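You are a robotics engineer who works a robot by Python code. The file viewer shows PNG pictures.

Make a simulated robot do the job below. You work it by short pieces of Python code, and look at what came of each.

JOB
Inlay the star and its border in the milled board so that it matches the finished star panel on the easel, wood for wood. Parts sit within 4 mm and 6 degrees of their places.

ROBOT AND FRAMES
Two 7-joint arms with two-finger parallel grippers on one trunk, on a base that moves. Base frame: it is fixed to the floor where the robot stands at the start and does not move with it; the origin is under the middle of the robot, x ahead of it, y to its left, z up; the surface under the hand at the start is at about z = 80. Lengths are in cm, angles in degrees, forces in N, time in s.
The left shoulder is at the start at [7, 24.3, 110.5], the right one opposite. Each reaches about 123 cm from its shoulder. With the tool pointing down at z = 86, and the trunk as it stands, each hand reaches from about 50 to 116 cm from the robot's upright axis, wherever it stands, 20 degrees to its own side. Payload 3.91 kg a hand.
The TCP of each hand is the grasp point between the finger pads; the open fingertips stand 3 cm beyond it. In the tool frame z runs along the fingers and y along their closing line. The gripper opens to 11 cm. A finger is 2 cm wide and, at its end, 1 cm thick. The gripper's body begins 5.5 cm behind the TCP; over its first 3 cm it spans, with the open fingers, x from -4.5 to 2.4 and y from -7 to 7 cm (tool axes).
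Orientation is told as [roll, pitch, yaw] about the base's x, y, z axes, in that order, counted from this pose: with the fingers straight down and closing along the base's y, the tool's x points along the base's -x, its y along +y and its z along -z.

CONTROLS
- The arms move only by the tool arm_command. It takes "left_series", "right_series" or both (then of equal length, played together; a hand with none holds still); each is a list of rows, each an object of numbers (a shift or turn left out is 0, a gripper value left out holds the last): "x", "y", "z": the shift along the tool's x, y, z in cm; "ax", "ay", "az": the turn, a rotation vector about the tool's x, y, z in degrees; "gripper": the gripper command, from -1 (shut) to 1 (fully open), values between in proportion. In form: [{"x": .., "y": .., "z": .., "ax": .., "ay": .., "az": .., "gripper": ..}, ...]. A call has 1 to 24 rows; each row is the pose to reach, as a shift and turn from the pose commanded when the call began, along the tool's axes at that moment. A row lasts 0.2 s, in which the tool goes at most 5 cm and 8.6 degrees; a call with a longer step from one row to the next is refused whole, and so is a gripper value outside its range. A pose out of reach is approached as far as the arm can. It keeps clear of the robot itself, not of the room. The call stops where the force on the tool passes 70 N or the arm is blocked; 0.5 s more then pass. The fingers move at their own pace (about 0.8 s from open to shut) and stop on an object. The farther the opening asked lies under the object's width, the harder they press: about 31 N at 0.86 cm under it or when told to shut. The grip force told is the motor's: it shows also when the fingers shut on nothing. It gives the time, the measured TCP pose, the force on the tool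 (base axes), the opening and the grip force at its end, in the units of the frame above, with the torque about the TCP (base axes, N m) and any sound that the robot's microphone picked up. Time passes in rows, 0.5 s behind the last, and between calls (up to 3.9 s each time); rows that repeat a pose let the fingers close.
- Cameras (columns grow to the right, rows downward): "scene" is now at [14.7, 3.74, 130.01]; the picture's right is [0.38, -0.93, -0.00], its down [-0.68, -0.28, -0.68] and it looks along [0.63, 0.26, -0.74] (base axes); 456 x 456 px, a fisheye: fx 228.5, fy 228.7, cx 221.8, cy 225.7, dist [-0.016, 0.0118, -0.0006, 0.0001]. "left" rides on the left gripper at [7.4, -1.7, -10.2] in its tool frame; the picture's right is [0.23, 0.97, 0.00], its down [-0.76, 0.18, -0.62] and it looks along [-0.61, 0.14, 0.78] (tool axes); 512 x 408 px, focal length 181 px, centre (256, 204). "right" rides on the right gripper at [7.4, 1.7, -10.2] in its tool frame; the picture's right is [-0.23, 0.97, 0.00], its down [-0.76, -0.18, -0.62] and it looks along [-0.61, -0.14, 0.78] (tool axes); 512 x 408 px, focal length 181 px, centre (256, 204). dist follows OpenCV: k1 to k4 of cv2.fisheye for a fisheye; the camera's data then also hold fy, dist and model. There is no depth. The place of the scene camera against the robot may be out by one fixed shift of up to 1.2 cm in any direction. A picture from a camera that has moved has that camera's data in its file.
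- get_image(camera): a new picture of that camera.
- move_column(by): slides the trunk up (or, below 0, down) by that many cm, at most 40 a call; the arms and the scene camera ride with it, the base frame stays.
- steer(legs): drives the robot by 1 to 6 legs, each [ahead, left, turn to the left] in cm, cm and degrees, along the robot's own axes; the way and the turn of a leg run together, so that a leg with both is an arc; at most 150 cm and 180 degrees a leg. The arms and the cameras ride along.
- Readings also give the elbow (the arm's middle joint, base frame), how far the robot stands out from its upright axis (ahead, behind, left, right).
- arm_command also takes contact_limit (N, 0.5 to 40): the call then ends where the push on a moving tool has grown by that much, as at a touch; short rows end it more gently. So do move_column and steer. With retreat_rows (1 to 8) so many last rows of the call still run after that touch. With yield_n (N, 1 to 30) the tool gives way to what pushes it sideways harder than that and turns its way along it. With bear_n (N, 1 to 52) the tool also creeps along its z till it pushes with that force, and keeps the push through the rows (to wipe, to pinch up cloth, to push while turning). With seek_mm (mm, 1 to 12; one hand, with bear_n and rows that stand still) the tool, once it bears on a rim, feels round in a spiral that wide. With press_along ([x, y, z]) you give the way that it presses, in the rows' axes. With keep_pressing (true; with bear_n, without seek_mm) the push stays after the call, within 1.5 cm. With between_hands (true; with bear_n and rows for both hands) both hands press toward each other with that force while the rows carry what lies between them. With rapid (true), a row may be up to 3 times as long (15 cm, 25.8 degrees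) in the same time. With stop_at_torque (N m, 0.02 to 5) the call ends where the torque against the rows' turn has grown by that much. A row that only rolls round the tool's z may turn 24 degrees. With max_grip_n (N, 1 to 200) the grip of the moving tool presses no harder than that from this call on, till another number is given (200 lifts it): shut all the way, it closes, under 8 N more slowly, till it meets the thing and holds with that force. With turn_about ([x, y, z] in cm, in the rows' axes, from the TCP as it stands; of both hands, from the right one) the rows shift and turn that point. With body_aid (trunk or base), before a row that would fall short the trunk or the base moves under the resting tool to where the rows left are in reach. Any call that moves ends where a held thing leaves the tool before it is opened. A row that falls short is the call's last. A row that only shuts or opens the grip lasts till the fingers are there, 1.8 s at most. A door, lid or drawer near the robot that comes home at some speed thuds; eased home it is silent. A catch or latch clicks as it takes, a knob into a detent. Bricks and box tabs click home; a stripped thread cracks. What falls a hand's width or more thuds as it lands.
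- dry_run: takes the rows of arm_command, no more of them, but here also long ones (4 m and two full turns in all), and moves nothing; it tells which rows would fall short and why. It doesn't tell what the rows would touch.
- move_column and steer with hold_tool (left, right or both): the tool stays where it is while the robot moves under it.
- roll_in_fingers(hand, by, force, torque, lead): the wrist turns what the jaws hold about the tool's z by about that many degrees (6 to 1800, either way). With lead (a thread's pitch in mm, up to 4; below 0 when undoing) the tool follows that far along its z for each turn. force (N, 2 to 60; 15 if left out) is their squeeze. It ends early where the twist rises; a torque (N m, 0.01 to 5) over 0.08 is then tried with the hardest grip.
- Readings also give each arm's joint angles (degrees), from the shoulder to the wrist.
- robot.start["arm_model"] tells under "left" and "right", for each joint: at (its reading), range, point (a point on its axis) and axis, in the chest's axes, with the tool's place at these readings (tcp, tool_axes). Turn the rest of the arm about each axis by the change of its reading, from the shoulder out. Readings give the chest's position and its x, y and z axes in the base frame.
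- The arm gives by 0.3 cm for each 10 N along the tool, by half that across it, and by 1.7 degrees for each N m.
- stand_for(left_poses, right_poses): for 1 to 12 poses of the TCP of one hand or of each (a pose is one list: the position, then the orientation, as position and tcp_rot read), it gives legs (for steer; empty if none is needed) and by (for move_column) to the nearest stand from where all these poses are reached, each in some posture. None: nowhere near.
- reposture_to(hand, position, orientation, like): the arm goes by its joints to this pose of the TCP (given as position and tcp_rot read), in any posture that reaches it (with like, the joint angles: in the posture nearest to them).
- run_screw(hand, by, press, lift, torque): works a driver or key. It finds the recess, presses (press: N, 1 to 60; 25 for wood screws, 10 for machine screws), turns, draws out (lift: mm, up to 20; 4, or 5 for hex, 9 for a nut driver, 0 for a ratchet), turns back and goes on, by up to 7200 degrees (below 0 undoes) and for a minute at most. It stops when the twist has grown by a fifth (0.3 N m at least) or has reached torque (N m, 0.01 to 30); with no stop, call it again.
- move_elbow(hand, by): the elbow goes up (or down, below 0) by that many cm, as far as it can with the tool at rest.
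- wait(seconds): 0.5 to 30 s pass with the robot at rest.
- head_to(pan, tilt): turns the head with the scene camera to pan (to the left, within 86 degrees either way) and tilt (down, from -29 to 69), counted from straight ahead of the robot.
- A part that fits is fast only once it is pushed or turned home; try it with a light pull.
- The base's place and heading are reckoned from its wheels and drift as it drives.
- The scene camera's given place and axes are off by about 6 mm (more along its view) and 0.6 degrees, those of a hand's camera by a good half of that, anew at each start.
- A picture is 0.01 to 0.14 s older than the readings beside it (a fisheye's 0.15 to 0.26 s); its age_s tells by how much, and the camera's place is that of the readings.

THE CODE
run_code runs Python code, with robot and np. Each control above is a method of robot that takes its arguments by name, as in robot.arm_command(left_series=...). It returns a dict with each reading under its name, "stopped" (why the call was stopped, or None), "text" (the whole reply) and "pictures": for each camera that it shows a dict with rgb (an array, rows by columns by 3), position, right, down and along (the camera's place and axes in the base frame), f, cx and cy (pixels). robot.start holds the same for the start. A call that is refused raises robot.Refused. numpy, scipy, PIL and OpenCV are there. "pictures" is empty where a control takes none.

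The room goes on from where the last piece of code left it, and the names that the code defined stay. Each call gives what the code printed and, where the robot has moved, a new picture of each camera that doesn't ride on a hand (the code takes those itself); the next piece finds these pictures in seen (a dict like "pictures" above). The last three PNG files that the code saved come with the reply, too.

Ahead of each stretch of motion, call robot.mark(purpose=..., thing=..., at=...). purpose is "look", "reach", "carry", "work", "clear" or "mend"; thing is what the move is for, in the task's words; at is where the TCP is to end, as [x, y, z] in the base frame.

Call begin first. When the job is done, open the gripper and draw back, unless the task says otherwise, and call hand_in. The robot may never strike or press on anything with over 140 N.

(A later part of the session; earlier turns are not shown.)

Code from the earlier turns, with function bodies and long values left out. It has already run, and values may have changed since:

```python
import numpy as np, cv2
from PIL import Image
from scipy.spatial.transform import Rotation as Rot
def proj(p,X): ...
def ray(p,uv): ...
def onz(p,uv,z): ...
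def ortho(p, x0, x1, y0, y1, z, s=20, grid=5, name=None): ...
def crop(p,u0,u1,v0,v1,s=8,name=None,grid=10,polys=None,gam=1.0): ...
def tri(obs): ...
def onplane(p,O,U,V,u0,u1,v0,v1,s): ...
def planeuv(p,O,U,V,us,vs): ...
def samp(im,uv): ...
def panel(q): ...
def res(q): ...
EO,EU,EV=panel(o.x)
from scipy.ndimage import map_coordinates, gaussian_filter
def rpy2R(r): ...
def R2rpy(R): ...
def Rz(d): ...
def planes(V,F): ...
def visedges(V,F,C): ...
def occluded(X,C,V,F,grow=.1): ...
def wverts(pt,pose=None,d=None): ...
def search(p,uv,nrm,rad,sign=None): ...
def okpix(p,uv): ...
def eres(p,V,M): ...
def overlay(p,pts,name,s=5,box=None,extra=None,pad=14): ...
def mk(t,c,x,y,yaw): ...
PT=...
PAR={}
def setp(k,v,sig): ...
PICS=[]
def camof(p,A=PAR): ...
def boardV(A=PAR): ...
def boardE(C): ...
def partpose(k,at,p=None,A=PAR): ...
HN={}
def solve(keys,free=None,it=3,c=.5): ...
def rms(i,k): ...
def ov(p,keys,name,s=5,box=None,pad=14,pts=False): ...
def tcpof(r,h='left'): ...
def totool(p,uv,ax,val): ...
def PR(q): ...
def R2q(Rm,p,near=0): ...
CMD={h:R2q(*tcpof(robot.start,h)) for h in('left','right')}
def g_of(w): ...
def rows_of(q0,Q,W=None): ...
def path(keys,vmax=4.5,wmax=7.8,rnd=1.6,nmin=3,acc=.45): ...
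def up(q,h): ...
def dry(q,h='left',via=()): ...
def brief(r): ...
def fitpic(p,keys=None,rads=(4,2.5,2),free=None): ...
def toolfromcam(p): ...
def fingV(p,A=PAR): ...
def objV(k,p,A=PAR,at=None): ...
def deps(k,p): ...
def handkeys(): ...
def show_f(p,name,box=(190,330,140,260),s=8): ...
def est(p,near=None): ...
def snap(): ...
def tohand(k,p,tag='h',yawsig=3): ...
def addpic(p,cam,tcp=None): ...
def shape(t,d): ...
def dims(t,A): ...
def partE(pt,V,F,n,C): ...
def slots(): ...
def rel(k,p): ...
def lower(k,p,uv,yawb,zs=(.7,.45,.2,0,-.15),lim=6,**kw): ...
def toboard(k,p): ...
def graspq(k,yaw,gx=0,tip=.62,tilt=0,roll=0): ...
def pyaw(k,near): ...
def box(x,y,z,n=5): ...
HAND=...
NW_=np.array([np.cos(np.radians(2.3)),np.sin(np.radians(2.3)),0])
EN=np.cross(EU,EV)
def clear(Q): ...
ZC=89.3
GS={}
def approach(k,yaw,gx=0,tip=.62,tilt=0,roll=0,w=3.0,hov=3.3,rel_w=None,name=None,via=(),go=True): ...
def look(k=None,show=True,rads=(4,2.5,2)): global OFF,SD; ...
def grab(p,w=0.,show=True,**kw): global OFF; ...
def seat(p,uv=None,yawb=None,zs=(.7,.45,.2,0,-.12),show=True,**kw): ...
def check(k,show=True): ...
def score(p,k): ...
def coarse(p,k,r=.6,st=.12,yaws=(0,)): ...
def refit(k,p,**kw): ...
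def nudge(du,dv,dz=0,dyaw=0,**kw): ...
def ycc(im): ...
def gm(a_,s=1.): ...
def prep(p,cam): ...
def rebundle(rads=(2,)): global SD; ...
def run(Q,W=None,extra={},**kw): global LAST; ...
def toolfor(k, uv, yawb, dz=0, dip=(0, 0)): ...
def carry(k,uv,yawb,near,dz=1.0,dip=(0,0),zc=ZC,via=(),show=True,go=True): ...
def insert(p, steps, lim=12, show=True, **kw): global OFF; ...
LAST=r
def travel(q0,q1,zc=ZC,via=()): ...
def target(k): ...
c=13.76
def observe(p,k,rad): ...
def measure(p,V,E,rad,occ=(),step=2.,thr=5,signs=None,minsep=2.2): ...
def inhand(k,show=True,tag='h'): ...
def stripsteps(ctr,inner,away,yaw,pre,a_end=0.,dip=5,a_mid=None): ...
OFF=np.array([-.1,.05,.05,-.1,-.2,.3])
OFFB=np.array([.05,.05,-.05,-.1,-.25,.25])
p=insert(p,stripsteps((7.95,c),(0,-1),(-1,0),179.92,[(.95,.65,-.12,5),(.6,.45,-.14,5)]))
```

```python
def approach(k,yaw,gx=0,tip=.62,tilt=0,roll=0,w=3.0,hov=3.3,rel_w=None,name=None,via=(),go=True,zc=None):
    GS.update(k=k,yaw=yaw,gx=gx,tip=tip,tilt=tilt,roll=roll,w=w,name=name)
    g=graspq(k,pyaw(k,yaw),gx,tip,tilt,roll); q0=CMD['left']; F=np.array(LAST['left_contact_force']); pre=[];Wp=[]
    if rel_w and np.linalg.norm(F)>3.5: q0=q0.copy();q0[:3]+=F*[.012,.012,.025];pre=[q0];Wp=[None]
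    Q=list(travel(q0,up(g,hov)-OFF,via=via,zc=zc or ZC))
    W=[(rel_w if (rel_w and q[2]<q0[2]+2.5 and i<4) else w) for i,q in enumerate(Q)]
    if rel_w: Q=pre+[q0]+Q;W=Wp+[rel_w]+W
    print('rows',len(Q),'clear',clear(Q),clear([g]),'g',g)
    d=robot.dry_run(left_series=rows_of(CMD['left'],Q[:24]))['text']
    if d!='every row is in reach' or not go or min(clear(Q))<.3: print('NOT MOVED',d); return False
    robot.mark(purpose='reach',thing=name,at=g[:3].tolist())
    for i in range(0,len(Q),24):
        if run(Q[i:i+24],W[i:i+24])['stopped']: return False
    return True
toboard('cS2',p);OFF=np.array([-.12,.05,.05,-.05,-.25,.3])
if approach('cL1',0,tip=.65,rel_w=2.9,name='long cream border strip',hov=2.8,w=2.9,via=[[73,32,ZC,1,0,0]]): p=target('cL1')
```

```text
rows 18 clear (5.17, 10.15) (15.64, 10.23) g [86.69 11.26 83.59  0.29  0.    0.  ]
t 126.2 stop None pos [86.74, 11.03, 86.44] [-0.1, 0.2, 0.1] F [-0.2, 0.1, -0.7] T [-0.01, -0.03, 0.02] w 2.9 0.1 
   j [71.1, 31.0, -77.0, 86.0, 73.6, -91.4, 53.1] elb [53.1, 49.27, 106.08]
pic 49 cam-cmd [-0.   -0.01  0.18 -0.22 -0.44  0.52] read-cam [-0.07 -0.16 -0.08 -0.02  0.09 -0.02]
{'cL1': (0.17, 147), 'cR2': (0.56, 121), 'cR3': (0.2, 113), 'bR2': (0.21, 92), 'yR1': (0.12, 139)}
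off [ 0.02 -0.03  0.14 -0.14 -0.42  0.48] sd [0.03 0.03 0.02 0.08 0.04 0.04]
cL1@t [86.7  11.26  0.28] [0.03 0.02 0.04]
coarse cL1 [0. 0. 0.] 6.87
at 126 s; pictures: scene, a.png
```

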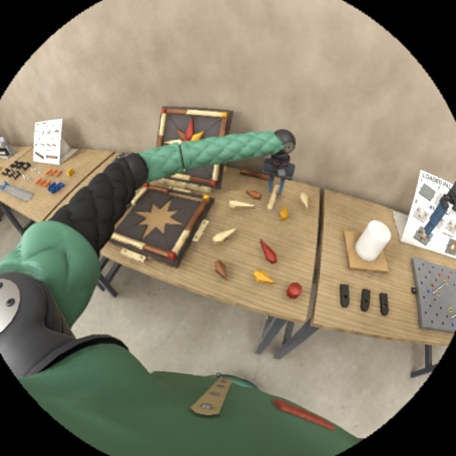

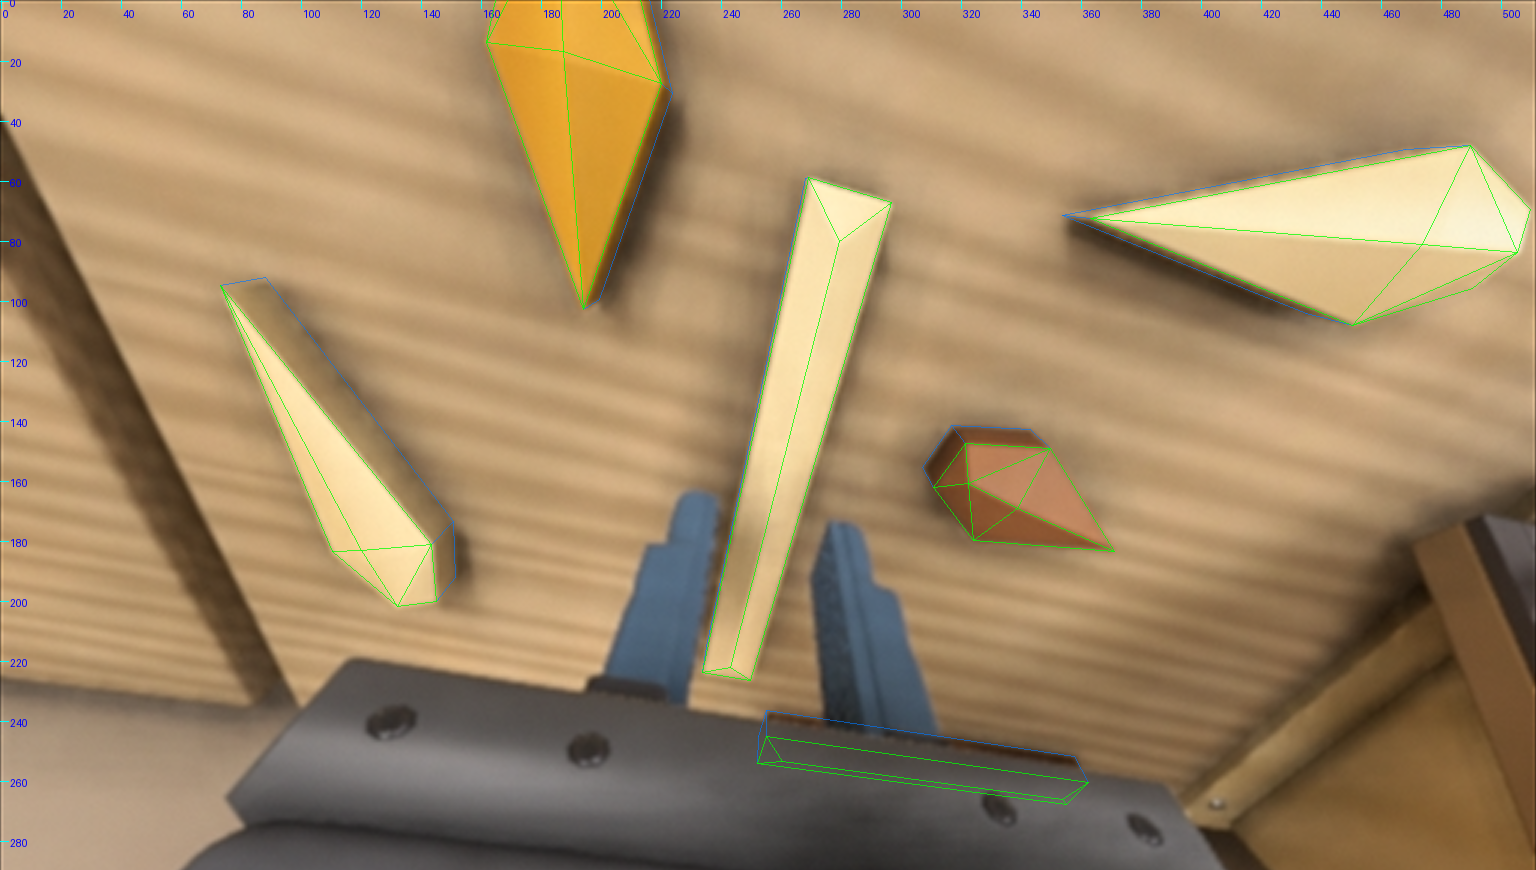

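```python
def samplepts(V,F,st=.35):
    E={tuple(sorted((f[i],f[(i+1)%len(f)]))) for f in F for i in range(len(f))}
    return np.vstack([V[i]+np.linspace(0,1,int(np.linalg.norm(V[j]-V[i])/st)+2)[:,None]*(V[j]-V[i]) for i,j in E])
def sdist(X,V,F): N,D=planes(V,F); return (X@N.T-D).max(1)
def partclear(k,Q,w=None,skip=0):
    Q=np.array(Q);u=np.linspace(skip,len(Q)-1,len(Q)*5);D=np.stack([np.interp(u,np.arange(len(Q)),Q[:,i]) for i in range(6)],1)
    T=PAR['fing'][2]; X=np.zeros((0,3))
    if w is not None: X=np.r_[box((-.95,.95),(w/2,w/2+1.),(T-2.5,T),6),box((-.95,.95),(-w/2-1.,-w/2),(T-2.5,T),6)]
    if k and PT[k]['at'][0]=='h':
        key=f'{k}@{PT[k]["at"]}';v=PAR[key];V,F,n=shape(PT[k]['t'],dims(PT[k]['t'],PAR));X=np.r_[X,samplepts(V,F)@(Rot.from_rotvec(v[3:6],degrees=True).as_matrix()@HN[key]).T+v[:3]]
    XW=np.vstack([X@PR(q).T+q[:3] for q in D]);out={}
    for k2 in PT:
        if k2==k: continue
        V,F,n=objV(k2,None,at=PT[k2]['at']);d=sdist(XW,V,F).min()
        if d<.8: out[k2]=round(float(d),2)
    d=XW-EO;o=np.stack([np.abs(d@EU)-16.6,np.abs(d@EV)-16.6,np.abs(d@EN+1.5)-4.5],1);out['easel']=round(float(np.linalg.norm(np.maximum(o,0),axis=1).min()),1)
    return out
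def carry(k,uv,yawb,near,dz=1.0,dip=(0,0),zc=ZC,via=(),show=True,go=True):
    q=R2q(*toolfor(k,uv,yawb,dz,dip),near=near); GS.update(uv=uv,yawb=yawb); q0=CMD['left']
    Q=list(travel(q0,q-OFFB,zc=zc,via=via)); pc=partclear(k,[q0+OFF]+[x+OFFB for x in Q],w=LAST['left_gripper_width']); print('rows',len(Q),'clear',clear(Q),clear([up(q,-dz)]),pc,'q',q)
    d=robot.dry_run(left_series=rows_of(q0,Q[:24]))['text']
    if d!='every row is in reach' or not go or min(clear(Q))<.3 or min(pc.values())<.2: print('NOT MOVED',d); return
    robot.mark(purpose='carry',thing=GS['name'],at=up(q,-dz)[:3].tolist())
    for i in range(0,len(Q),24):
        if run(Q[i:i+24])['stopped']: return
    p=look(k,show=show); print('rel',rel(k,p),'target',np.round(uv,2),yawb); return p
setp('C@t',[48.75,-4.4,20],[2,2,15]);setp('dC',[1.85,3.2,.5],[.1,.5,.3])
p=grab(p,show=False)
OFFB=np.array([0,.03,-.1,0,-.2,.25])
p=carry('cL1',(c+.12,-4.94+.55),-90,near=-88,dz=2.35,dip=(-5,0),zc=90,via=[[74.5,27,90,-60,0,-3.5]])
print(PAR['yB2@b'],PAR['bS2@b'])
```

```text
corr [-0.13  0.08 -2.89  0.08  0.17 -0.18] clear (15.64, 10.23)
t 127.7 stop None pos [86.3, 11.19, 83.45] [0.2, -0.1, 0.2] F [-0.4, 1.0, -0.5] T [0.0, 0.04, 0.0] w 1.76 31.4 
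   j [69.3, 30.9, -77.6, 85.7, 71.8, -89.7, 53.0] elb [52.49, 48.9, 104.39]
pic 50 cam-cmd [-0.18 -0.04 -0.01 -0.25 -0.29  0.32] read-cam [-0.19 -0.07  0.01  0.03  0.07  0.06]
in hand from table pose [-0.24 -0.05  3.38] yaw off -0.042648260750714984
cL1@h [-0.24 -0.01  3.36 -0.21  0.13  0.08] [0.02 0.02 0.06 0.54 0.56 0.14] (0.2, 133)
cL1@h [-0.24 -0.01  3.37 -0.04  0.02  0.07] [0.01 0.01 0.02 0.19 0.15 0.09] (0.22, 133)
rows 16 clear (4.21, 10.31) (3.73, 21.98) {'bS2': 0.57, 'yB2': 0.62, 'easel': 4.1} q [ 73.22  44.23  87.12 -87.59   0.09  -5.2 ]
t 132.1 stop None pos [72.97, 43.98, 87.1] [5.2, -0.4, -87.5] F [0.6, 0.5, -1.0] T [0.01, 0.02, 0.02] w 1.76 31.2 
   j [69.6, 67.3, -80.3, 106.9, 76.2, -79.0, -47.4] elb [29.75, 72.73, 112.9]
pic 51 cam-cmd [-0.11 -0.   -0.06  0.06 -0.47  0.01] read-cam [-0.14 -0.22 -0.06  0.05  0.01  0.23]
{'bL1': (0.06, 6), 'cL1': (0.14, 127), 'cS1': (0.12, 40), 'bS2': (0.27, 66), 'board': (0.13, 155)}
off [-0.12  0.03 -0.06  0.15 -0.42 -0.01] sd [0.03 0.03 0.03 0.09 0.08 0.06]
cL1@h [-0.23 -0.    3.38 -0.    0.02  0.06] [0.02 0.01 0.02 0.19 0.15 0.07]
rel [ 13.78  -4.39   2.39 -89.84  -0.23  -5.21] target [13.88 -4.39] -90
[ 13.81 -13.75  -0.93] [ 13.81   7.98 -89.83]
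at 132 s; pictures: scene, a.png
```

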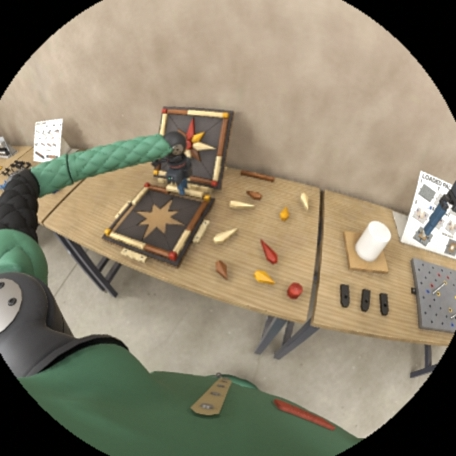

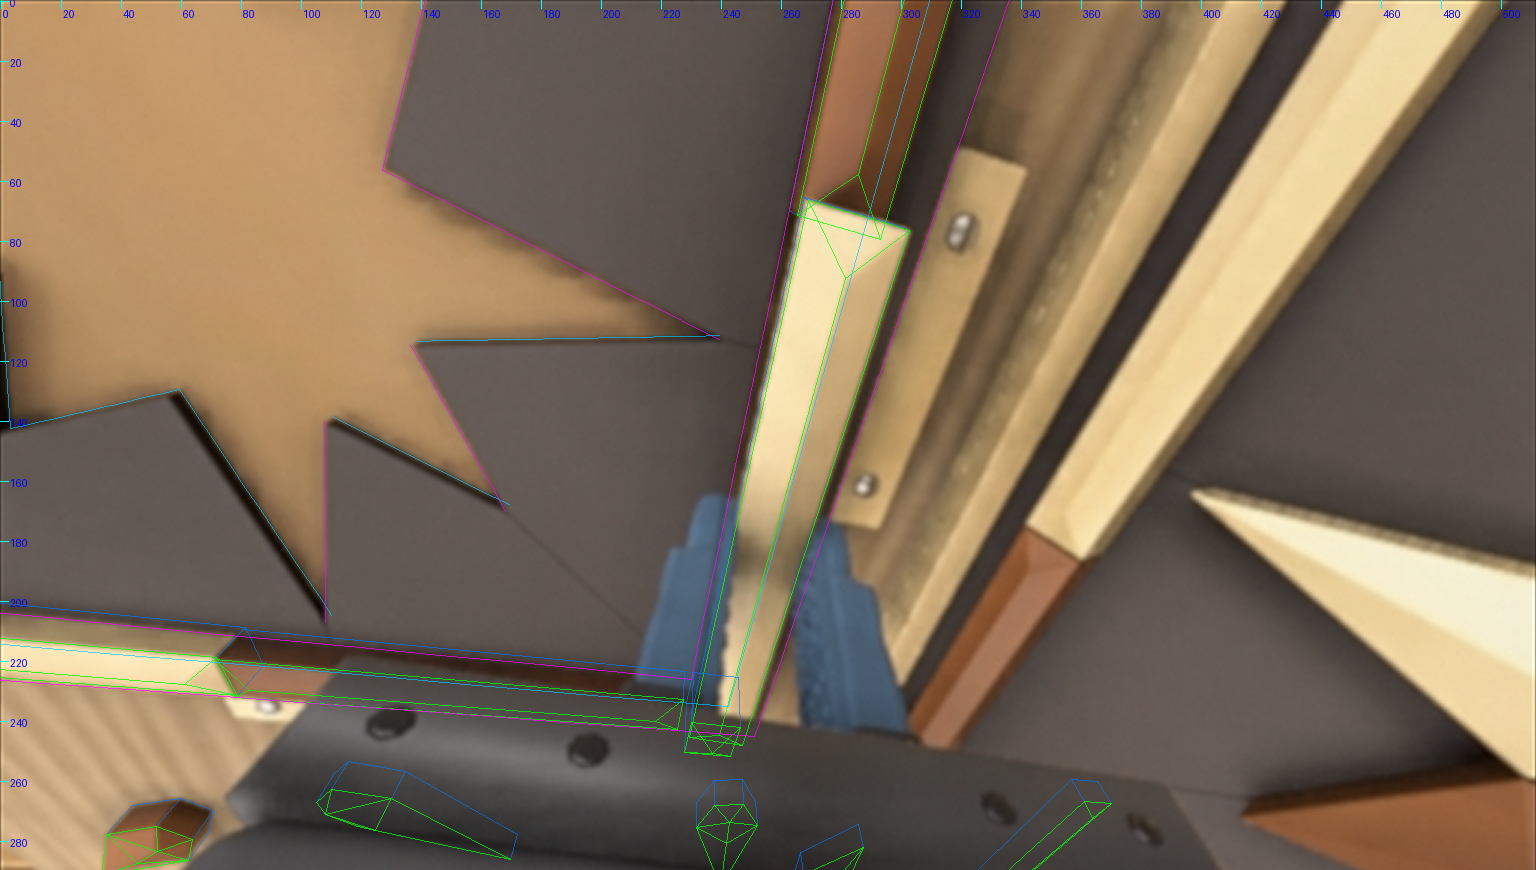

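```python
LONGPRE=[(2.0,.03,-.1,5),(1.55,0,-.12,5),(1.1,0,-.13,5),(.65,0,-.14,5)]
p=insert(p,stripsteps((c,-4.96),(-1,0),(0,1),-90.05,LONGPRE,a_mid=[0,0,0]))
```

```text
first row [ 0.11 -0.55 -0.39 -0.21  0.22  0.22]
t 134.2 stop None pos [73.38, 43.66, 84.81] [-0.2, 0.0, -87.7] F [-1.0, 0.9, 1.6] T [0.05, -0.03, 0.02] w 1.75 30.8 
   j [68.8, 64.6, -80.8, 103.3, 78.8, -82.2, -49.0] elb [32.16, 71.32, 111.98]
pic 52 cam-cmd [-0.11 -0.04  0.08  0.09 -0.26  0.44] read-cam [-0.01  0.07 -0.02  0.01 -0.05 -0.  ]
rms (0.21, 128) (0.08, 178) off [ 0.02  0.04  0.11  0.16 -0.29  0.46] REL [ 13.84  -4.94   0.07 -90.04   0.15   0.46]
at 134 s; pictures: scene, c.png
```

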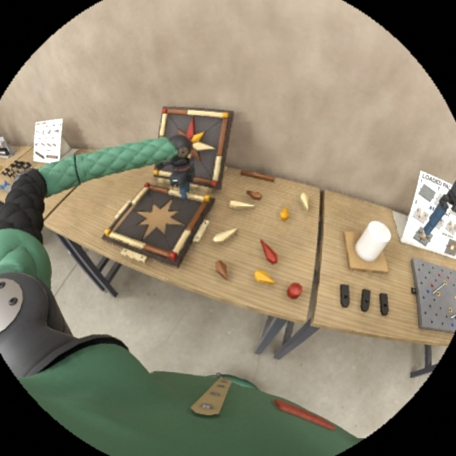

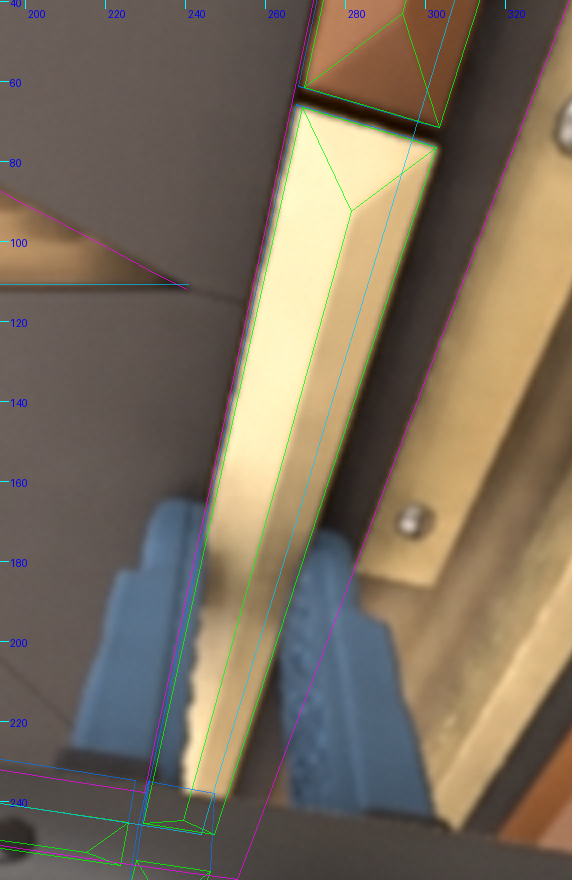

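```python
toboard('cL1',p)
print(PAR['bL2@t'],PAR['bL2@t'][:2]@NW_[:2])
# table's back edge in picture 45
q45=camof(PICS[45])
print(onz(q45,[(456,2),(420,57),(385,110),(350,164),(312,222)],PAR['zt'][0])@NW_)
def wallim(i,xw):
    q=camof(PICS[i]);us=np.arange(-32,12,.2);vs=np.arange(30,1,-.2);O=NW_*xw+[0,0,80.15];U=np.array([NW_[1],-NW_[0],0])
    uv=planeuv(q,O,U,[0,0,1],us,vs);g=np.log(gaussian_filter(q['rgb'].astype(np.float32).mean(-1),1));m=samp((~q['mask']).astype(np.float32),uv)>.99
    im=samp(g,uv);mm=m.astype(np.float32);hp=gaussian_filter(im*mm,1.5)/np.maximum(gaussian_filter(mm,1.5),1e-3)-gaussian_filter(im*mm,9)/np.maximum(gaussian_filter(mm,9),1e-3)
    return hp,cv2.erode(m.astype(np.uint8),np.ones((7,7)))>0
ids=[9,10,45,46,36,28,15,13,40]
for a_,b_ in[(45,9),(46,10),(45,46),(45,36),(9,15),(45,15),(9,10)]:
    out=[]
    for xw in np.arange(101.5,106,.4):
        A,ma=wallim(a_,xw);B,mb=wallim(b_,xw);m=ma&mb;out.append(np.corrcoef(A[m],B[m])[0,1] if m.sum()>200 else np.nan)
    print(a_,b_,m.sum(),np.array(out))
print(np.arange(101.5,106,.4))
Image.fromarray(np.vstack([np.hstack([(np.clip(128+wallim(i,102.7)[0]*2500,0,255)*wallim(i,102.7)[1]).astype(np.uint8) for i in r_]) for r_ in([9,10,45],[46,36,15])])).resize((1320,580)).save('a.png')
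```

```text
[98.47 21.42 91.27] 99.24689985911125
[102.55 102.56 102.54 102.59 102.61]
45 9 633 [-0.14  0.53  0.62  0.69  0.72  0.7   0.63  0.59  0.56  0.55  0.56  0.52]
46 10 34 [nan nan nan nan nan nan nan nan nan nan nan nan]
45 46 1283 [0.61 0.86 0.88 0.88 0.87 0.86 0.84 0.82 0.8  0.77 0.71 0.63]
45 36 0 [nan nan nan nan nan nan nan nan nan nan nan nan]
9 15 0 [nan nan nan nan nan nan nan nan nan nan nan nan]
45 15 0 [nan nan nan nan nan nan nan nan nan nan nan nan]
9 10 621 [0.96 0.96 0.96 0.96 0.96 0.95 0.95 0.95 0.95 0.95 0.95 0.95]
[101.5 101.9 102.3 102.7 103.1 103.5 103.9 104.3 104.7 105.1 105.5 105.9]
at 134 s; pictures: a.png
```

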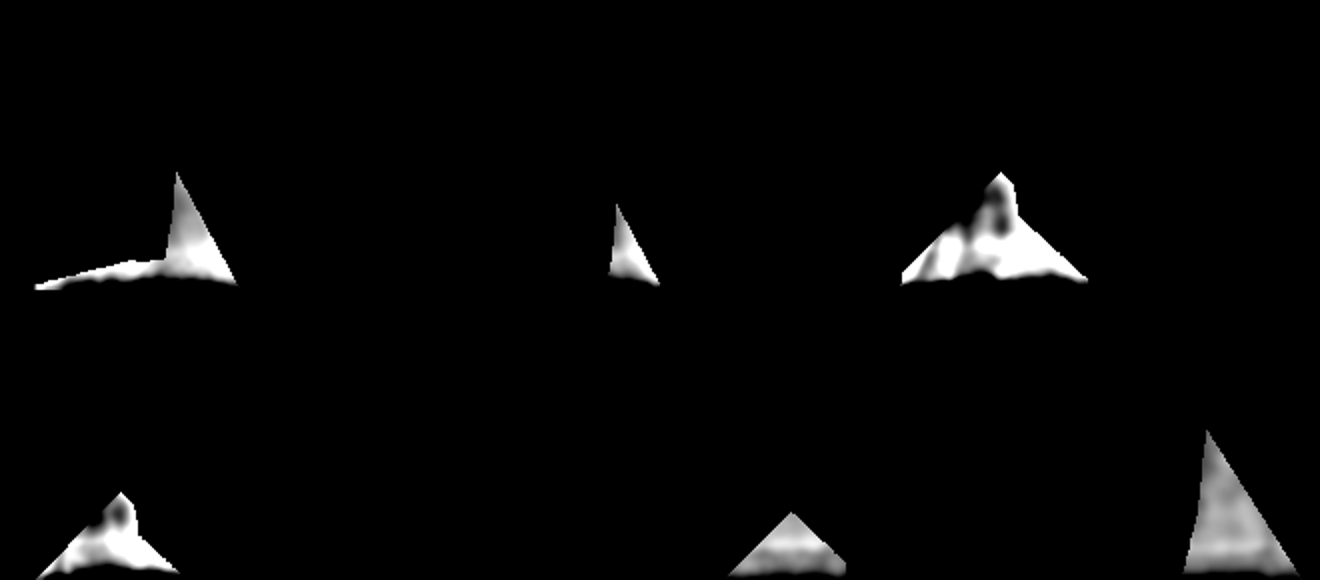

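```python
def wallgrasp():
    yaw=pyaw('bL2',-89); g=graspq('bL2',yaw,0,.65); d=Rz(yaw+90)@[1,0,0]   # d points to the wall
    gl=g.copy(); gl[:3]-=d*3.2
    gt=g.copy(); gt[4:]=np.cross([0,0,1],-d)[:2]*3; tipc=g[:3]+[0,0,-PAR['fing'][2]]-d*2.73; gt[:3]=tipc-PR(gt)[:,2]*PAR['fing'][2]
    return gt,gl,d
gt,gl,d=wallgrasp();print(gt,gl,d)
FW=np.r_[box((-.95,.95),(4.1,5.05),(0,2.76),3),box((-.95,.95),(4.1,5.6),(-7.5,.2),3)];FW=np.r_[FW,FW*[1,-1,1],HAND]
print('wall margin',102.55-((FW@PR(gt).T+gt[:3])@NW_).max(),102.55-((HAND@PR(gl).T+gl[:3])@NW_).max())
OFF=np.array([-.05,.08,.05,-.2,-.25,.3]);hv=up(gt,3.0);hv[:3]-=d*1.2
q0=CMD['left'];Q=list(travel(q0,hv-OFF,via=[[74,32,ZC,-88,0,0],[80,22,ZC,-88,0,-1]]));W=[2.9 if q[1]>26 else 8.2 for q in Q]
Q=[q0]+Q;W=[2.9]+W;print(len(Q),clear(Q),W,robot.dry_run(left_series=rows_of(q0,Q))['text'])
GS.update(k='bL2',name='long brown border strip')
robot.mark(purpose='reach',thing=GS['name'],at=gt[:3].tolist())
run(Q,W);p=target('bL2')
```

```text
[ 95.59  21.36  83.59 -88.73   0.07  -3.  ] [ 95.27  21.35  83.59 -88.73   0.    -0.  ] [1.   0.02 0.  ]
wall margin 0.5609666271615197 0.8603062975431612
13 (1.98, 1.48) [2.9, 2.9, 2.9, 2.9, 2.9, 2.9, 8.2, 8.2, 8.2, 8.2, 8.2, 8.2, 8.2] every row is in reach
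t 138.3 stop None pos [94.26, 21.19, 86.51] [3.0, 0.0, -88.6] F [-1.3, -0.8, 0.0] T [-0.03, -0.01, -0.04] w 8.26 0.0 
   j [75.0, 34.0, -80.7, 75.9, 75.5, -85.1, -47.4] elb [52.45, 51.72, 109.24]
pic 53 cam-cmd [ 0.03  0.06 -0.04 -0.14 -0.32  0.38] read-cam [-0.21 -0.12  0.01  0.08  0.08 -0.08]
{'bL2': (0.15, 268), 'cR2': (0.18, 124), 'bR2': (0.18, 96)}
off [ 0.02  0.12 -0.   -0.14 -0.26  0.39] sd [0.04 0.03 0.03 0.08 0.07 0.06]
bL2@t [98.46 21.42 91.3 ] [0.03 0.03 0.07]
coarse bL2 [0. 0. 0.] 4.2
at 138 s; pictures: scene, a.png
```

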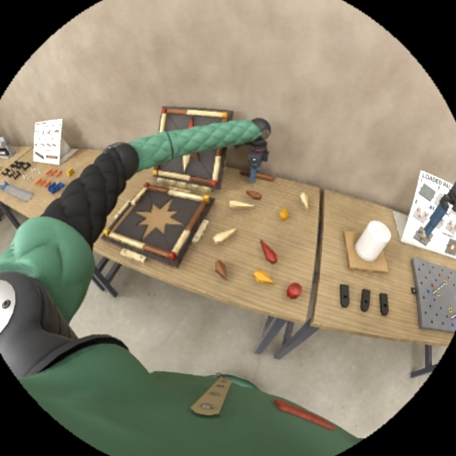

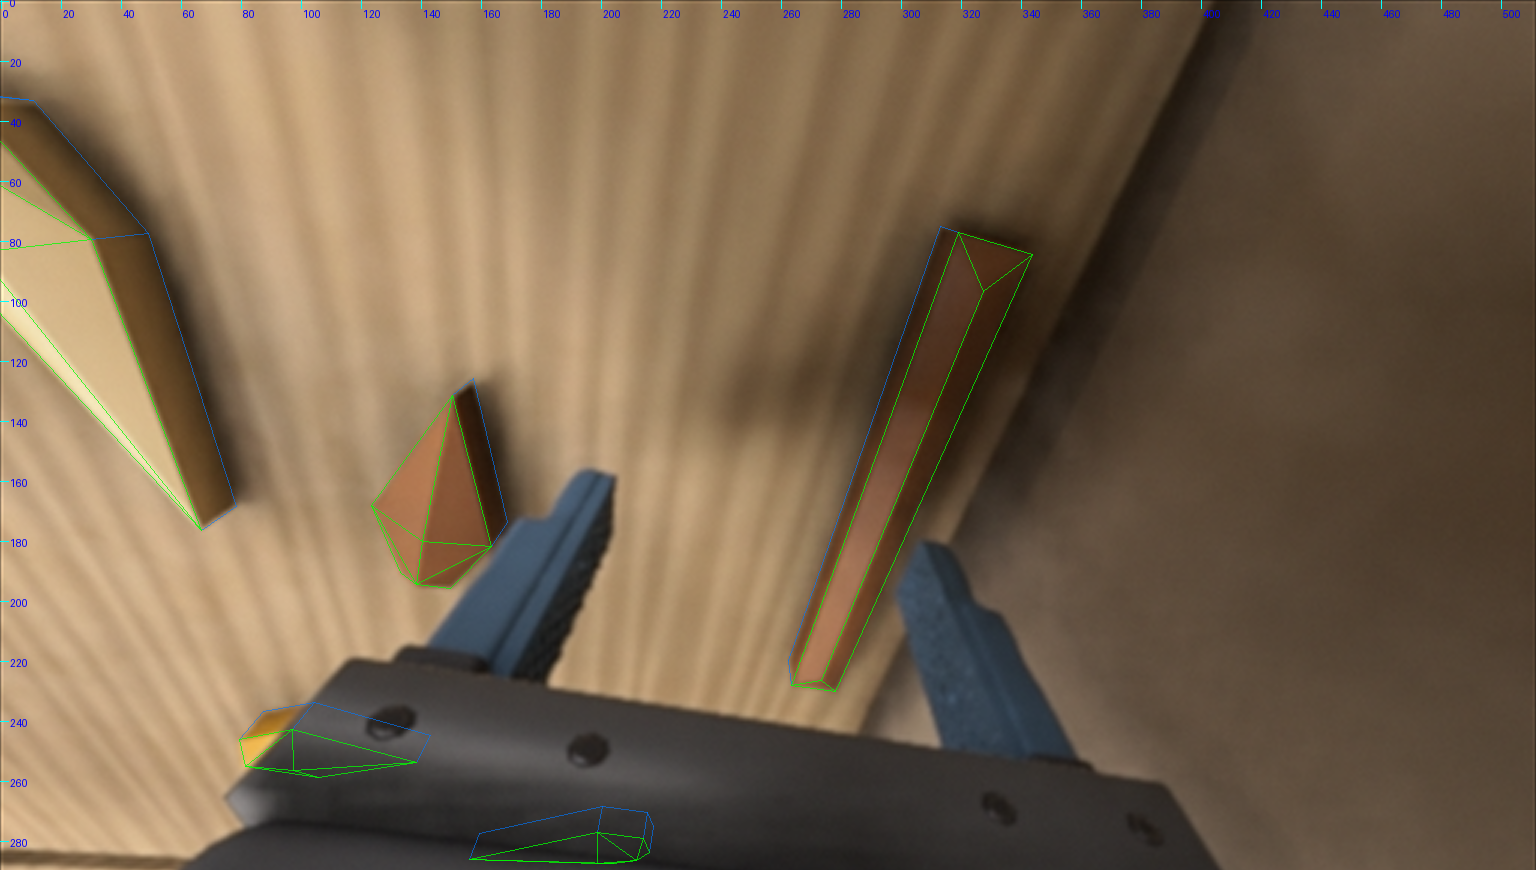

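```python
gt,gl,d=wallgrasp();OFF=est(p)-p['cmd']
Q=path([CMD['left'],up(gt,2.2)-OFF,gt-OFF],rnd=.3,vmax=1.0,acc=.9);print(Q[:,:3])
r=run(Q,contact_limit=4)
p=look('bL2');print(est(p),gt)
```

```text
[[94.94 21.24 86.21]
 [95.51 21.24 85.62]
 [95.56 21.24 84.79]
 [95.56 21.24 83.96]
 [95.56 21.24 83.6 ]]
t 140.2 stop None pos [95.4, 21.2, 83.69] [3.0, 0.0, -88.6] F [-0.2, 0.5, 0.1] T [-0.02, -0.02, 0.0] w 8.26 0.2 
   j [73.9, 32.5, -81.7, 72.6, 75.0, -82.8, -48.8] elb [52.83, 49.98, 108.5]
pic 54 cam-cmd [-0.12  0.03 -0.03 -0.15 -0.3   0.38] read-cam [-0.04 -0.06  0.12  0.11  0.04  0.01]
{'bL2': (0.18, 263), 'cR2': (0.07, 22), 'bR2': (0.26, 116)}
off [-0.04  0.05  0.08 -0.15 -0.31  0.38] sd [0.03 0.03 0.03 0.09 0.07 0.06]
bL2@t [98.45 21.42 91.31] [0.03 0.02 0.06]
[ 95.52  21.29  83.68 -88.72   0.02  -3.01] [ 95.58  21.35  83.6  -88.7    0.07  -3.  ]
at 140 s; pictures: scene, a.png
```

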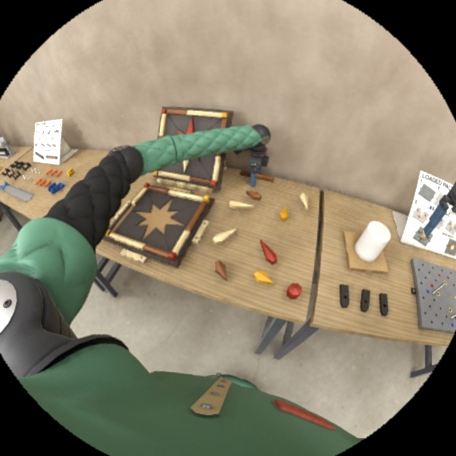

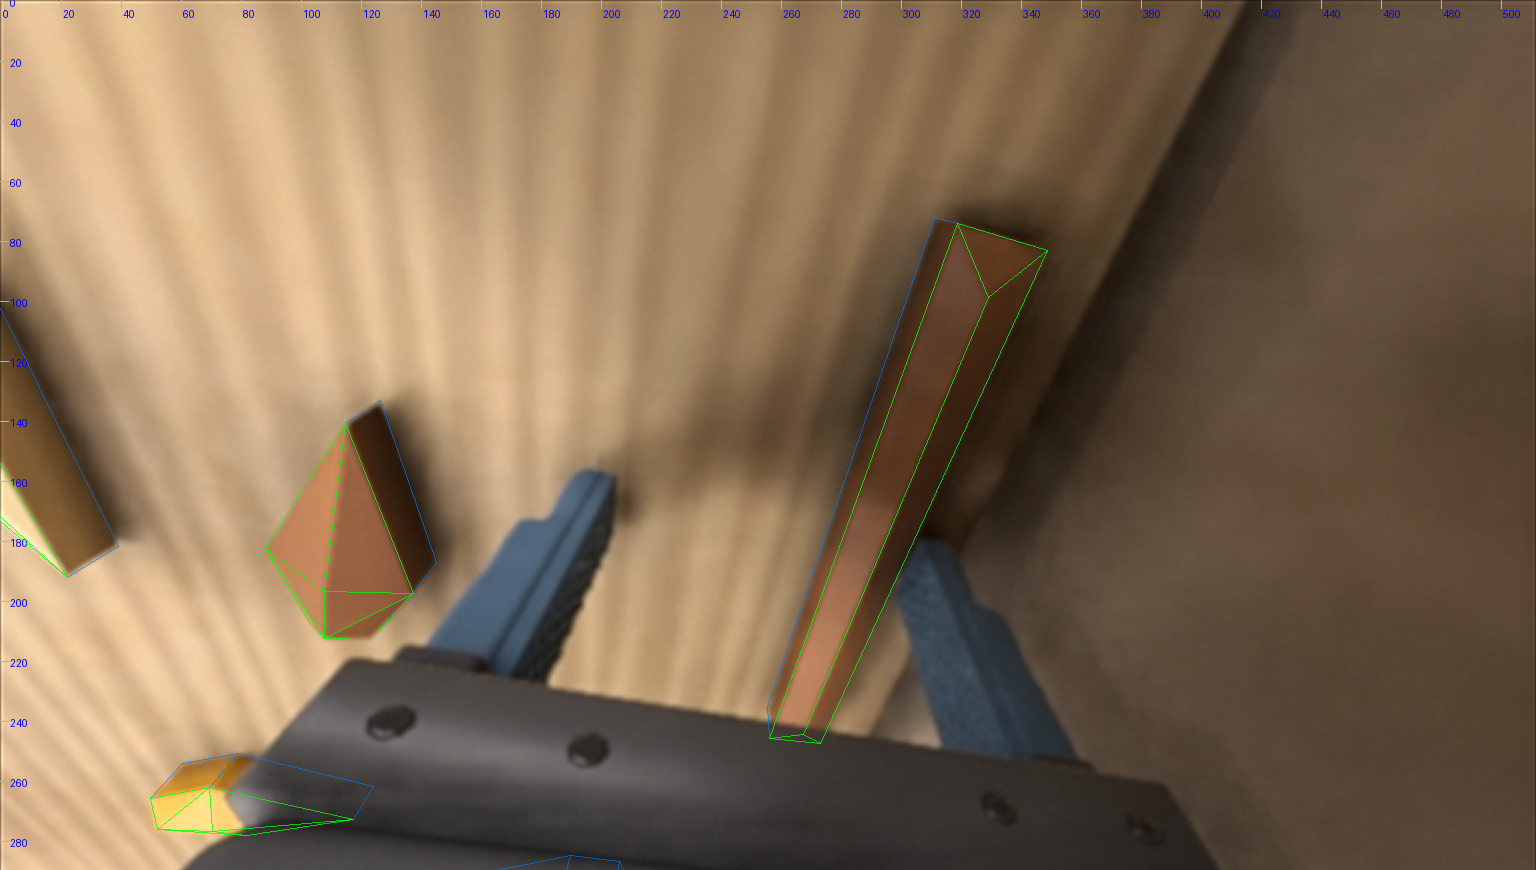

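```python
OFF=est(p)-p['cmd'];q0=CMD['left'].copy();q1=gl-OFF
run([q0+(q1-q0)*.5,q1,q1,q1],[6.4,4.6,3.0,0])
p=inhand('bL2')
```

```text
t 141.9 stop None pos [95.12, 21.22, 83.55] [0.0, 0.2, -88.7] F [0.3, 0.8, -0.3] T [0.0, -0.02, -0.01] w 1.82 30.9 
   j [74.0, 31.8, -81.6, 71.2, 76.8, -85.2, -49.8] elb [53.19, 49.44, 108.56]
pic 55 cam-cmd [-0.13 -0.07  0.03 -0.16 -0.1   0.44] read-cam [-0.05 -0.01 -0.   -0.   -0.   -0.05]
in hand from table pose [0.05 3.23 3.44] yaw off 0.0055682245944410624
bL2@h [ 0.03 -0.01  3.43 -0.16  0.04 -0.05] [0.02 0.02 0.06 0.51 0.55 0.14] (0.14, 139)
bL2@h [ 0.03 -0.01  3.44 -0.04 -0.   -0.03] [0.01 0.01 0.02 0.19 0.15 0.09] (0.14, 139)
at 142 s; pictures: scene, b.png
```

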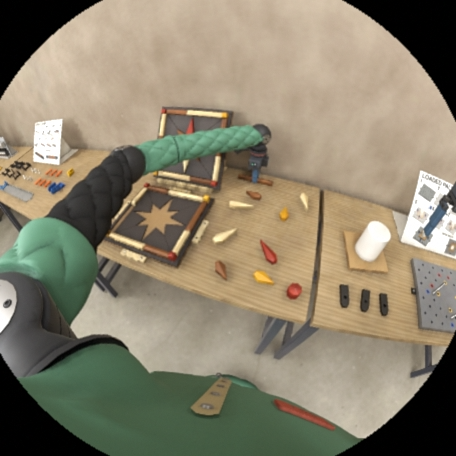

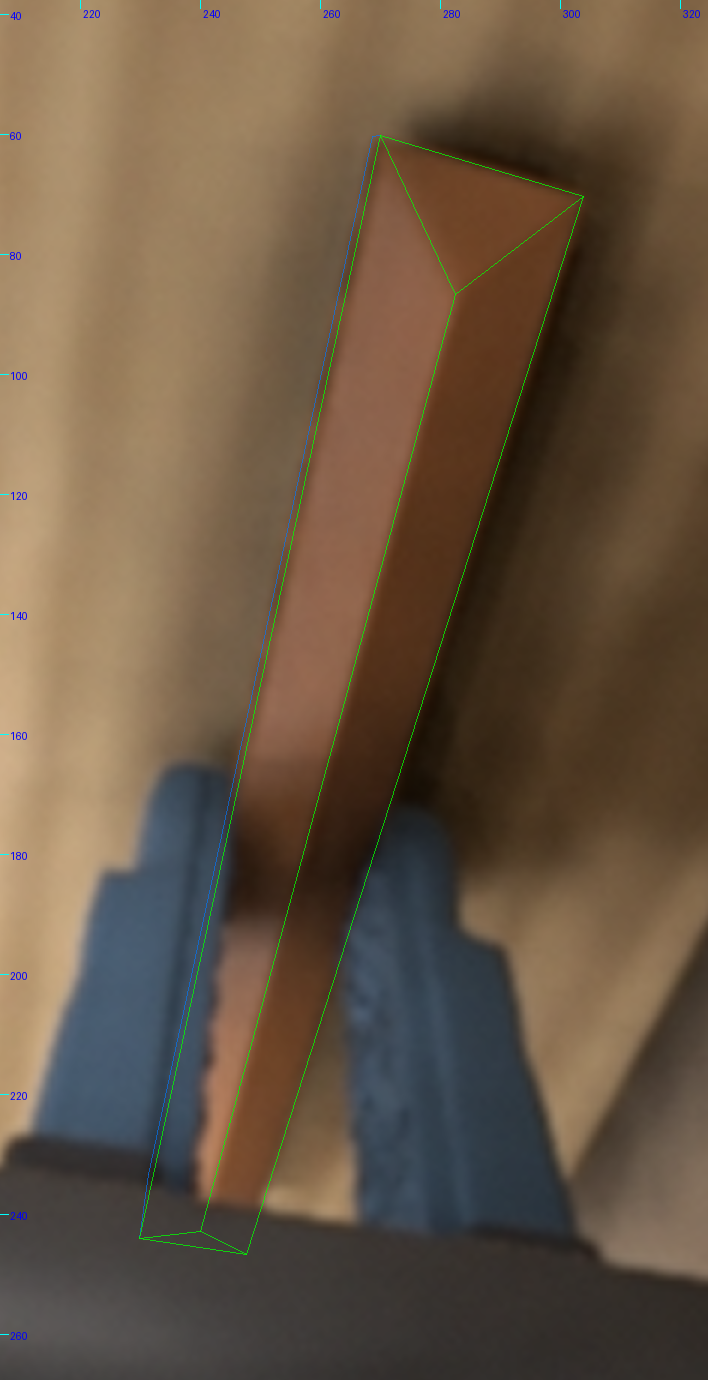

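```python
_clear0=clear
def clear(Q): a_,b_=_clear0(Q); return a_,round(b_+.55,2)
OFFB=np.array([0,-.08,.15,-.25,-.35,.3])
p=carry('bL2',(-4.93+.55,c+.12),180,near=2,dz=2.35,dip=(0,-5),zc=90,via=[[80,22,90,-68,1,0],[70,30,90,-48,2.5,0]])
print(PAR['yB1@b'],PAR['cS2@b'])
```

```text
rows 18 clear (2.16, 0.88) (21.5, 41.01) {'cS2': 0.55, 'yB1': 0.64, 'easel': 2.9} q [54.58 61.21 87.18  2.32  4.92  0.42]
t 146.6 stop None pos [54.59, 61.25, 86.99] [4.8, 0.5, 2.7] F [0.5, -0.5, -0.6] T [0.01, -0.02, 0.01] w 1.82 30.4 
   j [60.7, 90.7, -77.8, 117.1, 78.0, -77.2, 31.1] elb [9.98, 78.46, 119.82]
pic 56 cam-cmd [ 0.18  0.18 -0.03  0.06 -0.48  0.55] read-cam [-0.17 -0.23 -0.01  0.05 -0.02  0.05]
{'bL2': (0.17, 126), 'cL1': (0.12, 19), 'cL2': (0.1, 38), 'yB1': (0.35, 85), 'board': (0.12, 243)}
off [ 0.12  0.12 -0.11  0.   -0.5   0.55] sd [0.03 0.03 0.03 0.08 0.07 0.06]
bL2@h [ 0.03 -0.01  3.43 -0.03  0.   -0.01] [0.02 0.01 0.02 0.19 0.15 0.08]
rel [  -4.27   14.07    2.1  -179.76    4.85    0.26] target [-4.38 13.88] 180
[-13.73  13.74  -0.32] [  7.89  13.75 179.97]
at 147 s; pictures: scene, a.png
```

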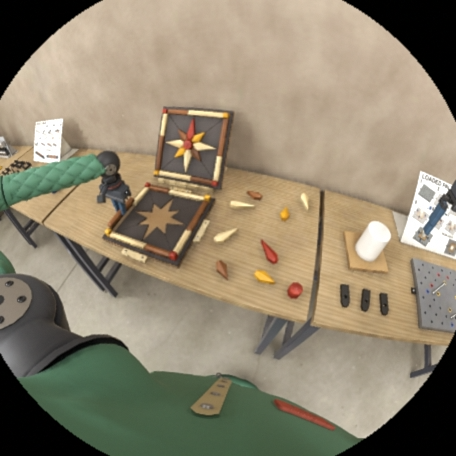

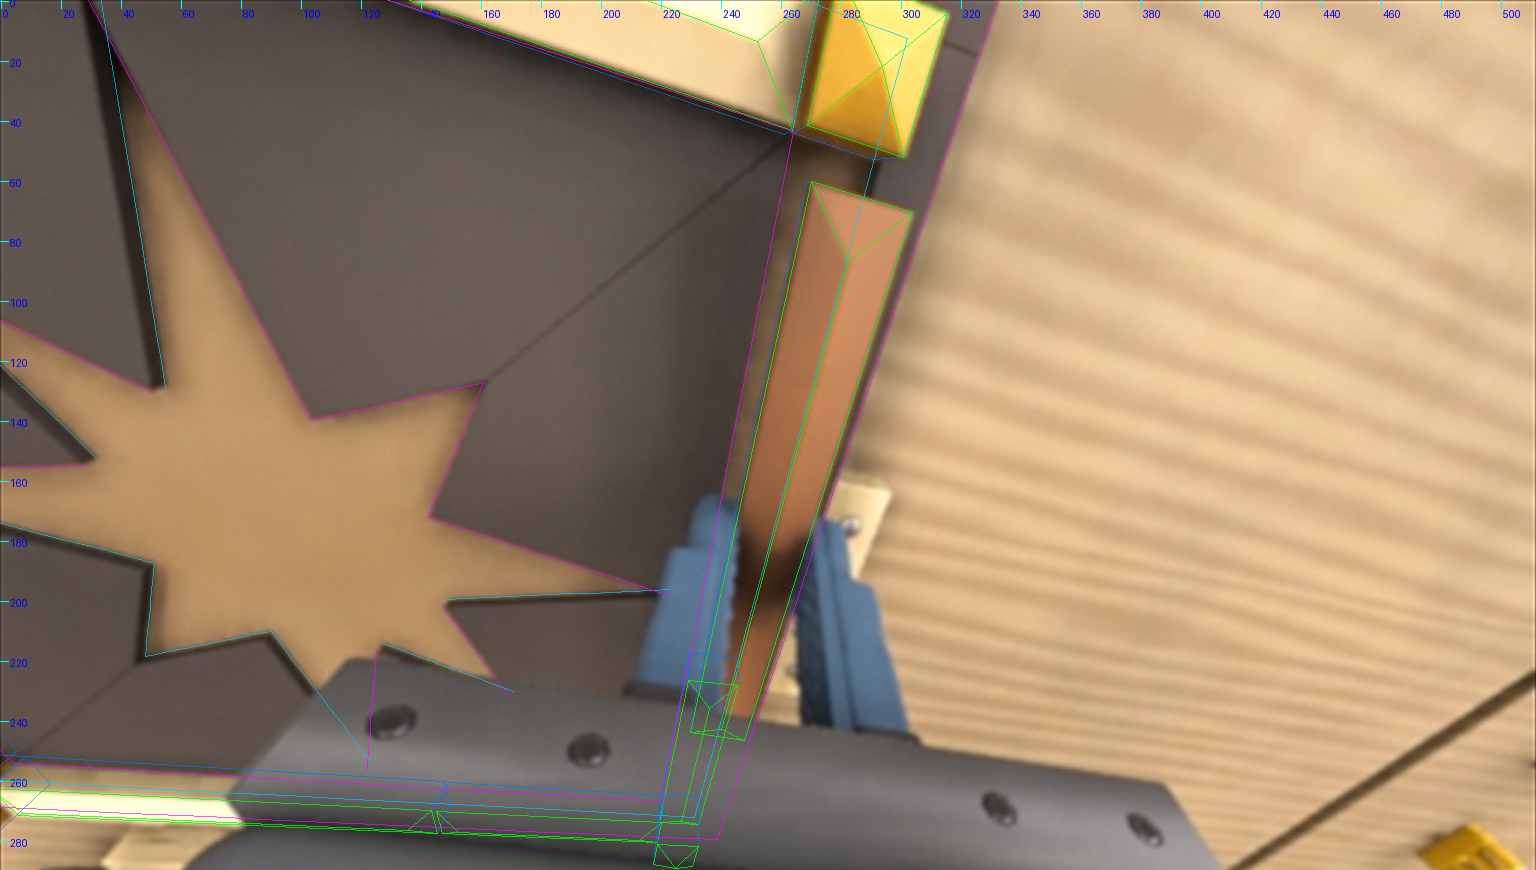

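```python
p=insert(p,stripsteps((-4.97,c),(0,-1),(1,0),180,LONGPRE,a_mid=[0,0,0]))
```

```text
first row [-0.67 -0.25 -0.1  -0.24  0.16 -0.25]
t 148.8 stop None pos [53.83, 61.25, 84.93] [0.3, 0.0, 2.2] F [-1.2, 3.9, 2.4] T [0.11, 0.11, -0.03] w 1.82 31.3 
   j [58.8, 91.6, -78.6, 116.2, 81.3, -71.7, 28.4] elb [9.35, 78.52, 120.44]
pic 57 cam-cmd [ 0.16  0.07  0.    0.05 -0.15  0.23] read-cam [-0.2  -0.03  0.09 -0.17  0.02  0.12]
rms (0.14, 113) (0.13, 239) off [ 0.13  0.11  0.02 -0.11 -0.25  0.25] REL [ -4.94  13.73   0.02 179.89   0.25  -0.3 ]
at 149 s; pictures: scene, c.png
```

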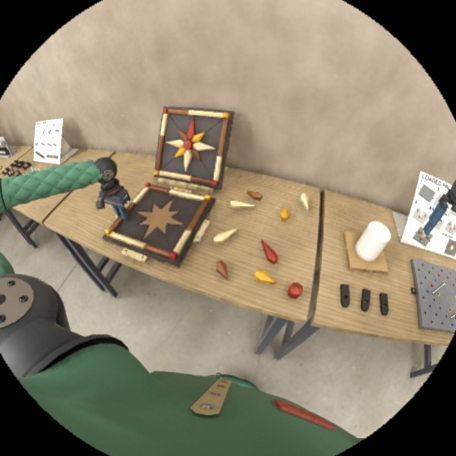

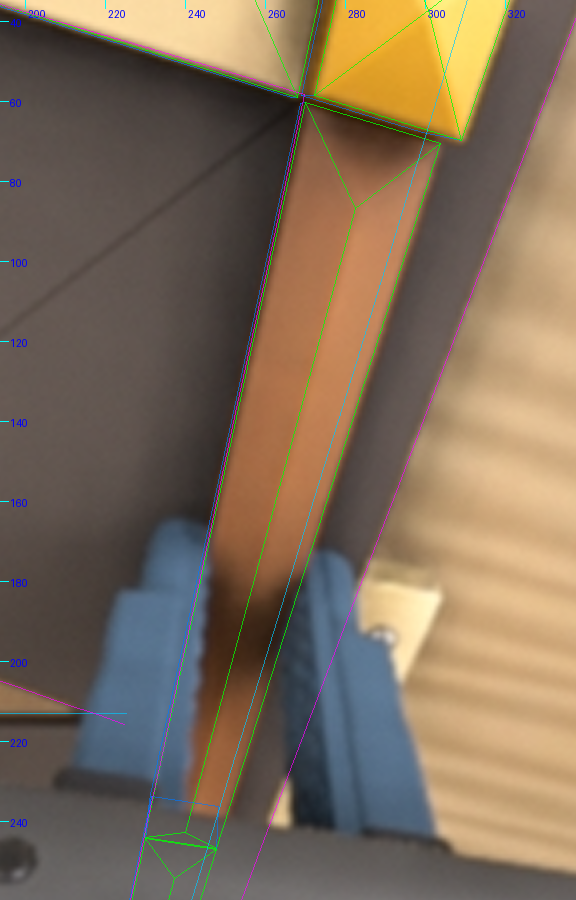

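```python
toboard('bL2',p);OFF=np.array([.05,.12,.2,-.2,-.3,.3])
print({k:PAR[k+'@t'] for k in('bR1','bR2','yR1','yR2','cR1','cR2','cR3','rR')})
if approach('bR1',45,tip=.65,rel_w=2.9,name='short brown ray',hov=2.8,w=4.4): p=target('bR1')
```

```text
{'bR1': array([  48.95,   18.73, -133.95]), 'bR2': array([84.84, 18.28, 77.53]), 'yR1': array([78.3 ,  5.27,  3.4 ]), 'yR2': array([  50.46,    6.41, -103.51]), 'cR1': array([ 59.44,  23.28, -34.34]), 'cR2': array([ 76.92,  23.97, -80.36]), 'cR3': array([  91.26,   -0.77, -161.85]), 'rR': array([58.39,  5.34, 44.92])}
rows 15 clear (22.42, 41.81) (29.04, 45.76) g [48.95 18.73 83.61 46.05  0.    0.  ]
t 152.9 stop None pos [48.77, 18.72, 86.52] [0.3, -0.1, 46.1] F [0.5, 0.3, 0.4] T [0.01, 0.01, -0.01] w 4.4 0.0 
   j [61.9, 56.6, -81.3, 138.2, 68.4, -91.4, 126.2] elb [36.45, 67.36, 106.1]
pic 58 cam-cmd [ 0.06  0.2   0.35 -0.06 -0.19  0.38] read-cam [-0.19 -0.09 -0.04 -0.09  0.17  0.06]
{'rR': (0.31, 231), 'bR1': (0.2, 107), 'bR2': (0.23, 5), 'yR2': (0.17, 125), 'board': (0.24, 4)}
off [ 0.06  0.11  0.36 -0.09 -0.24  0.38] sd [0.03 0.03 0.03 0.08 0.07 0.07]
bR1@t [  48.95   18.73 -133.96] [0.02 0.02 0.13]
coarse bR1 [0. 0. 0.] 4.66
at 153 s; pictures: scene, a.png
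```

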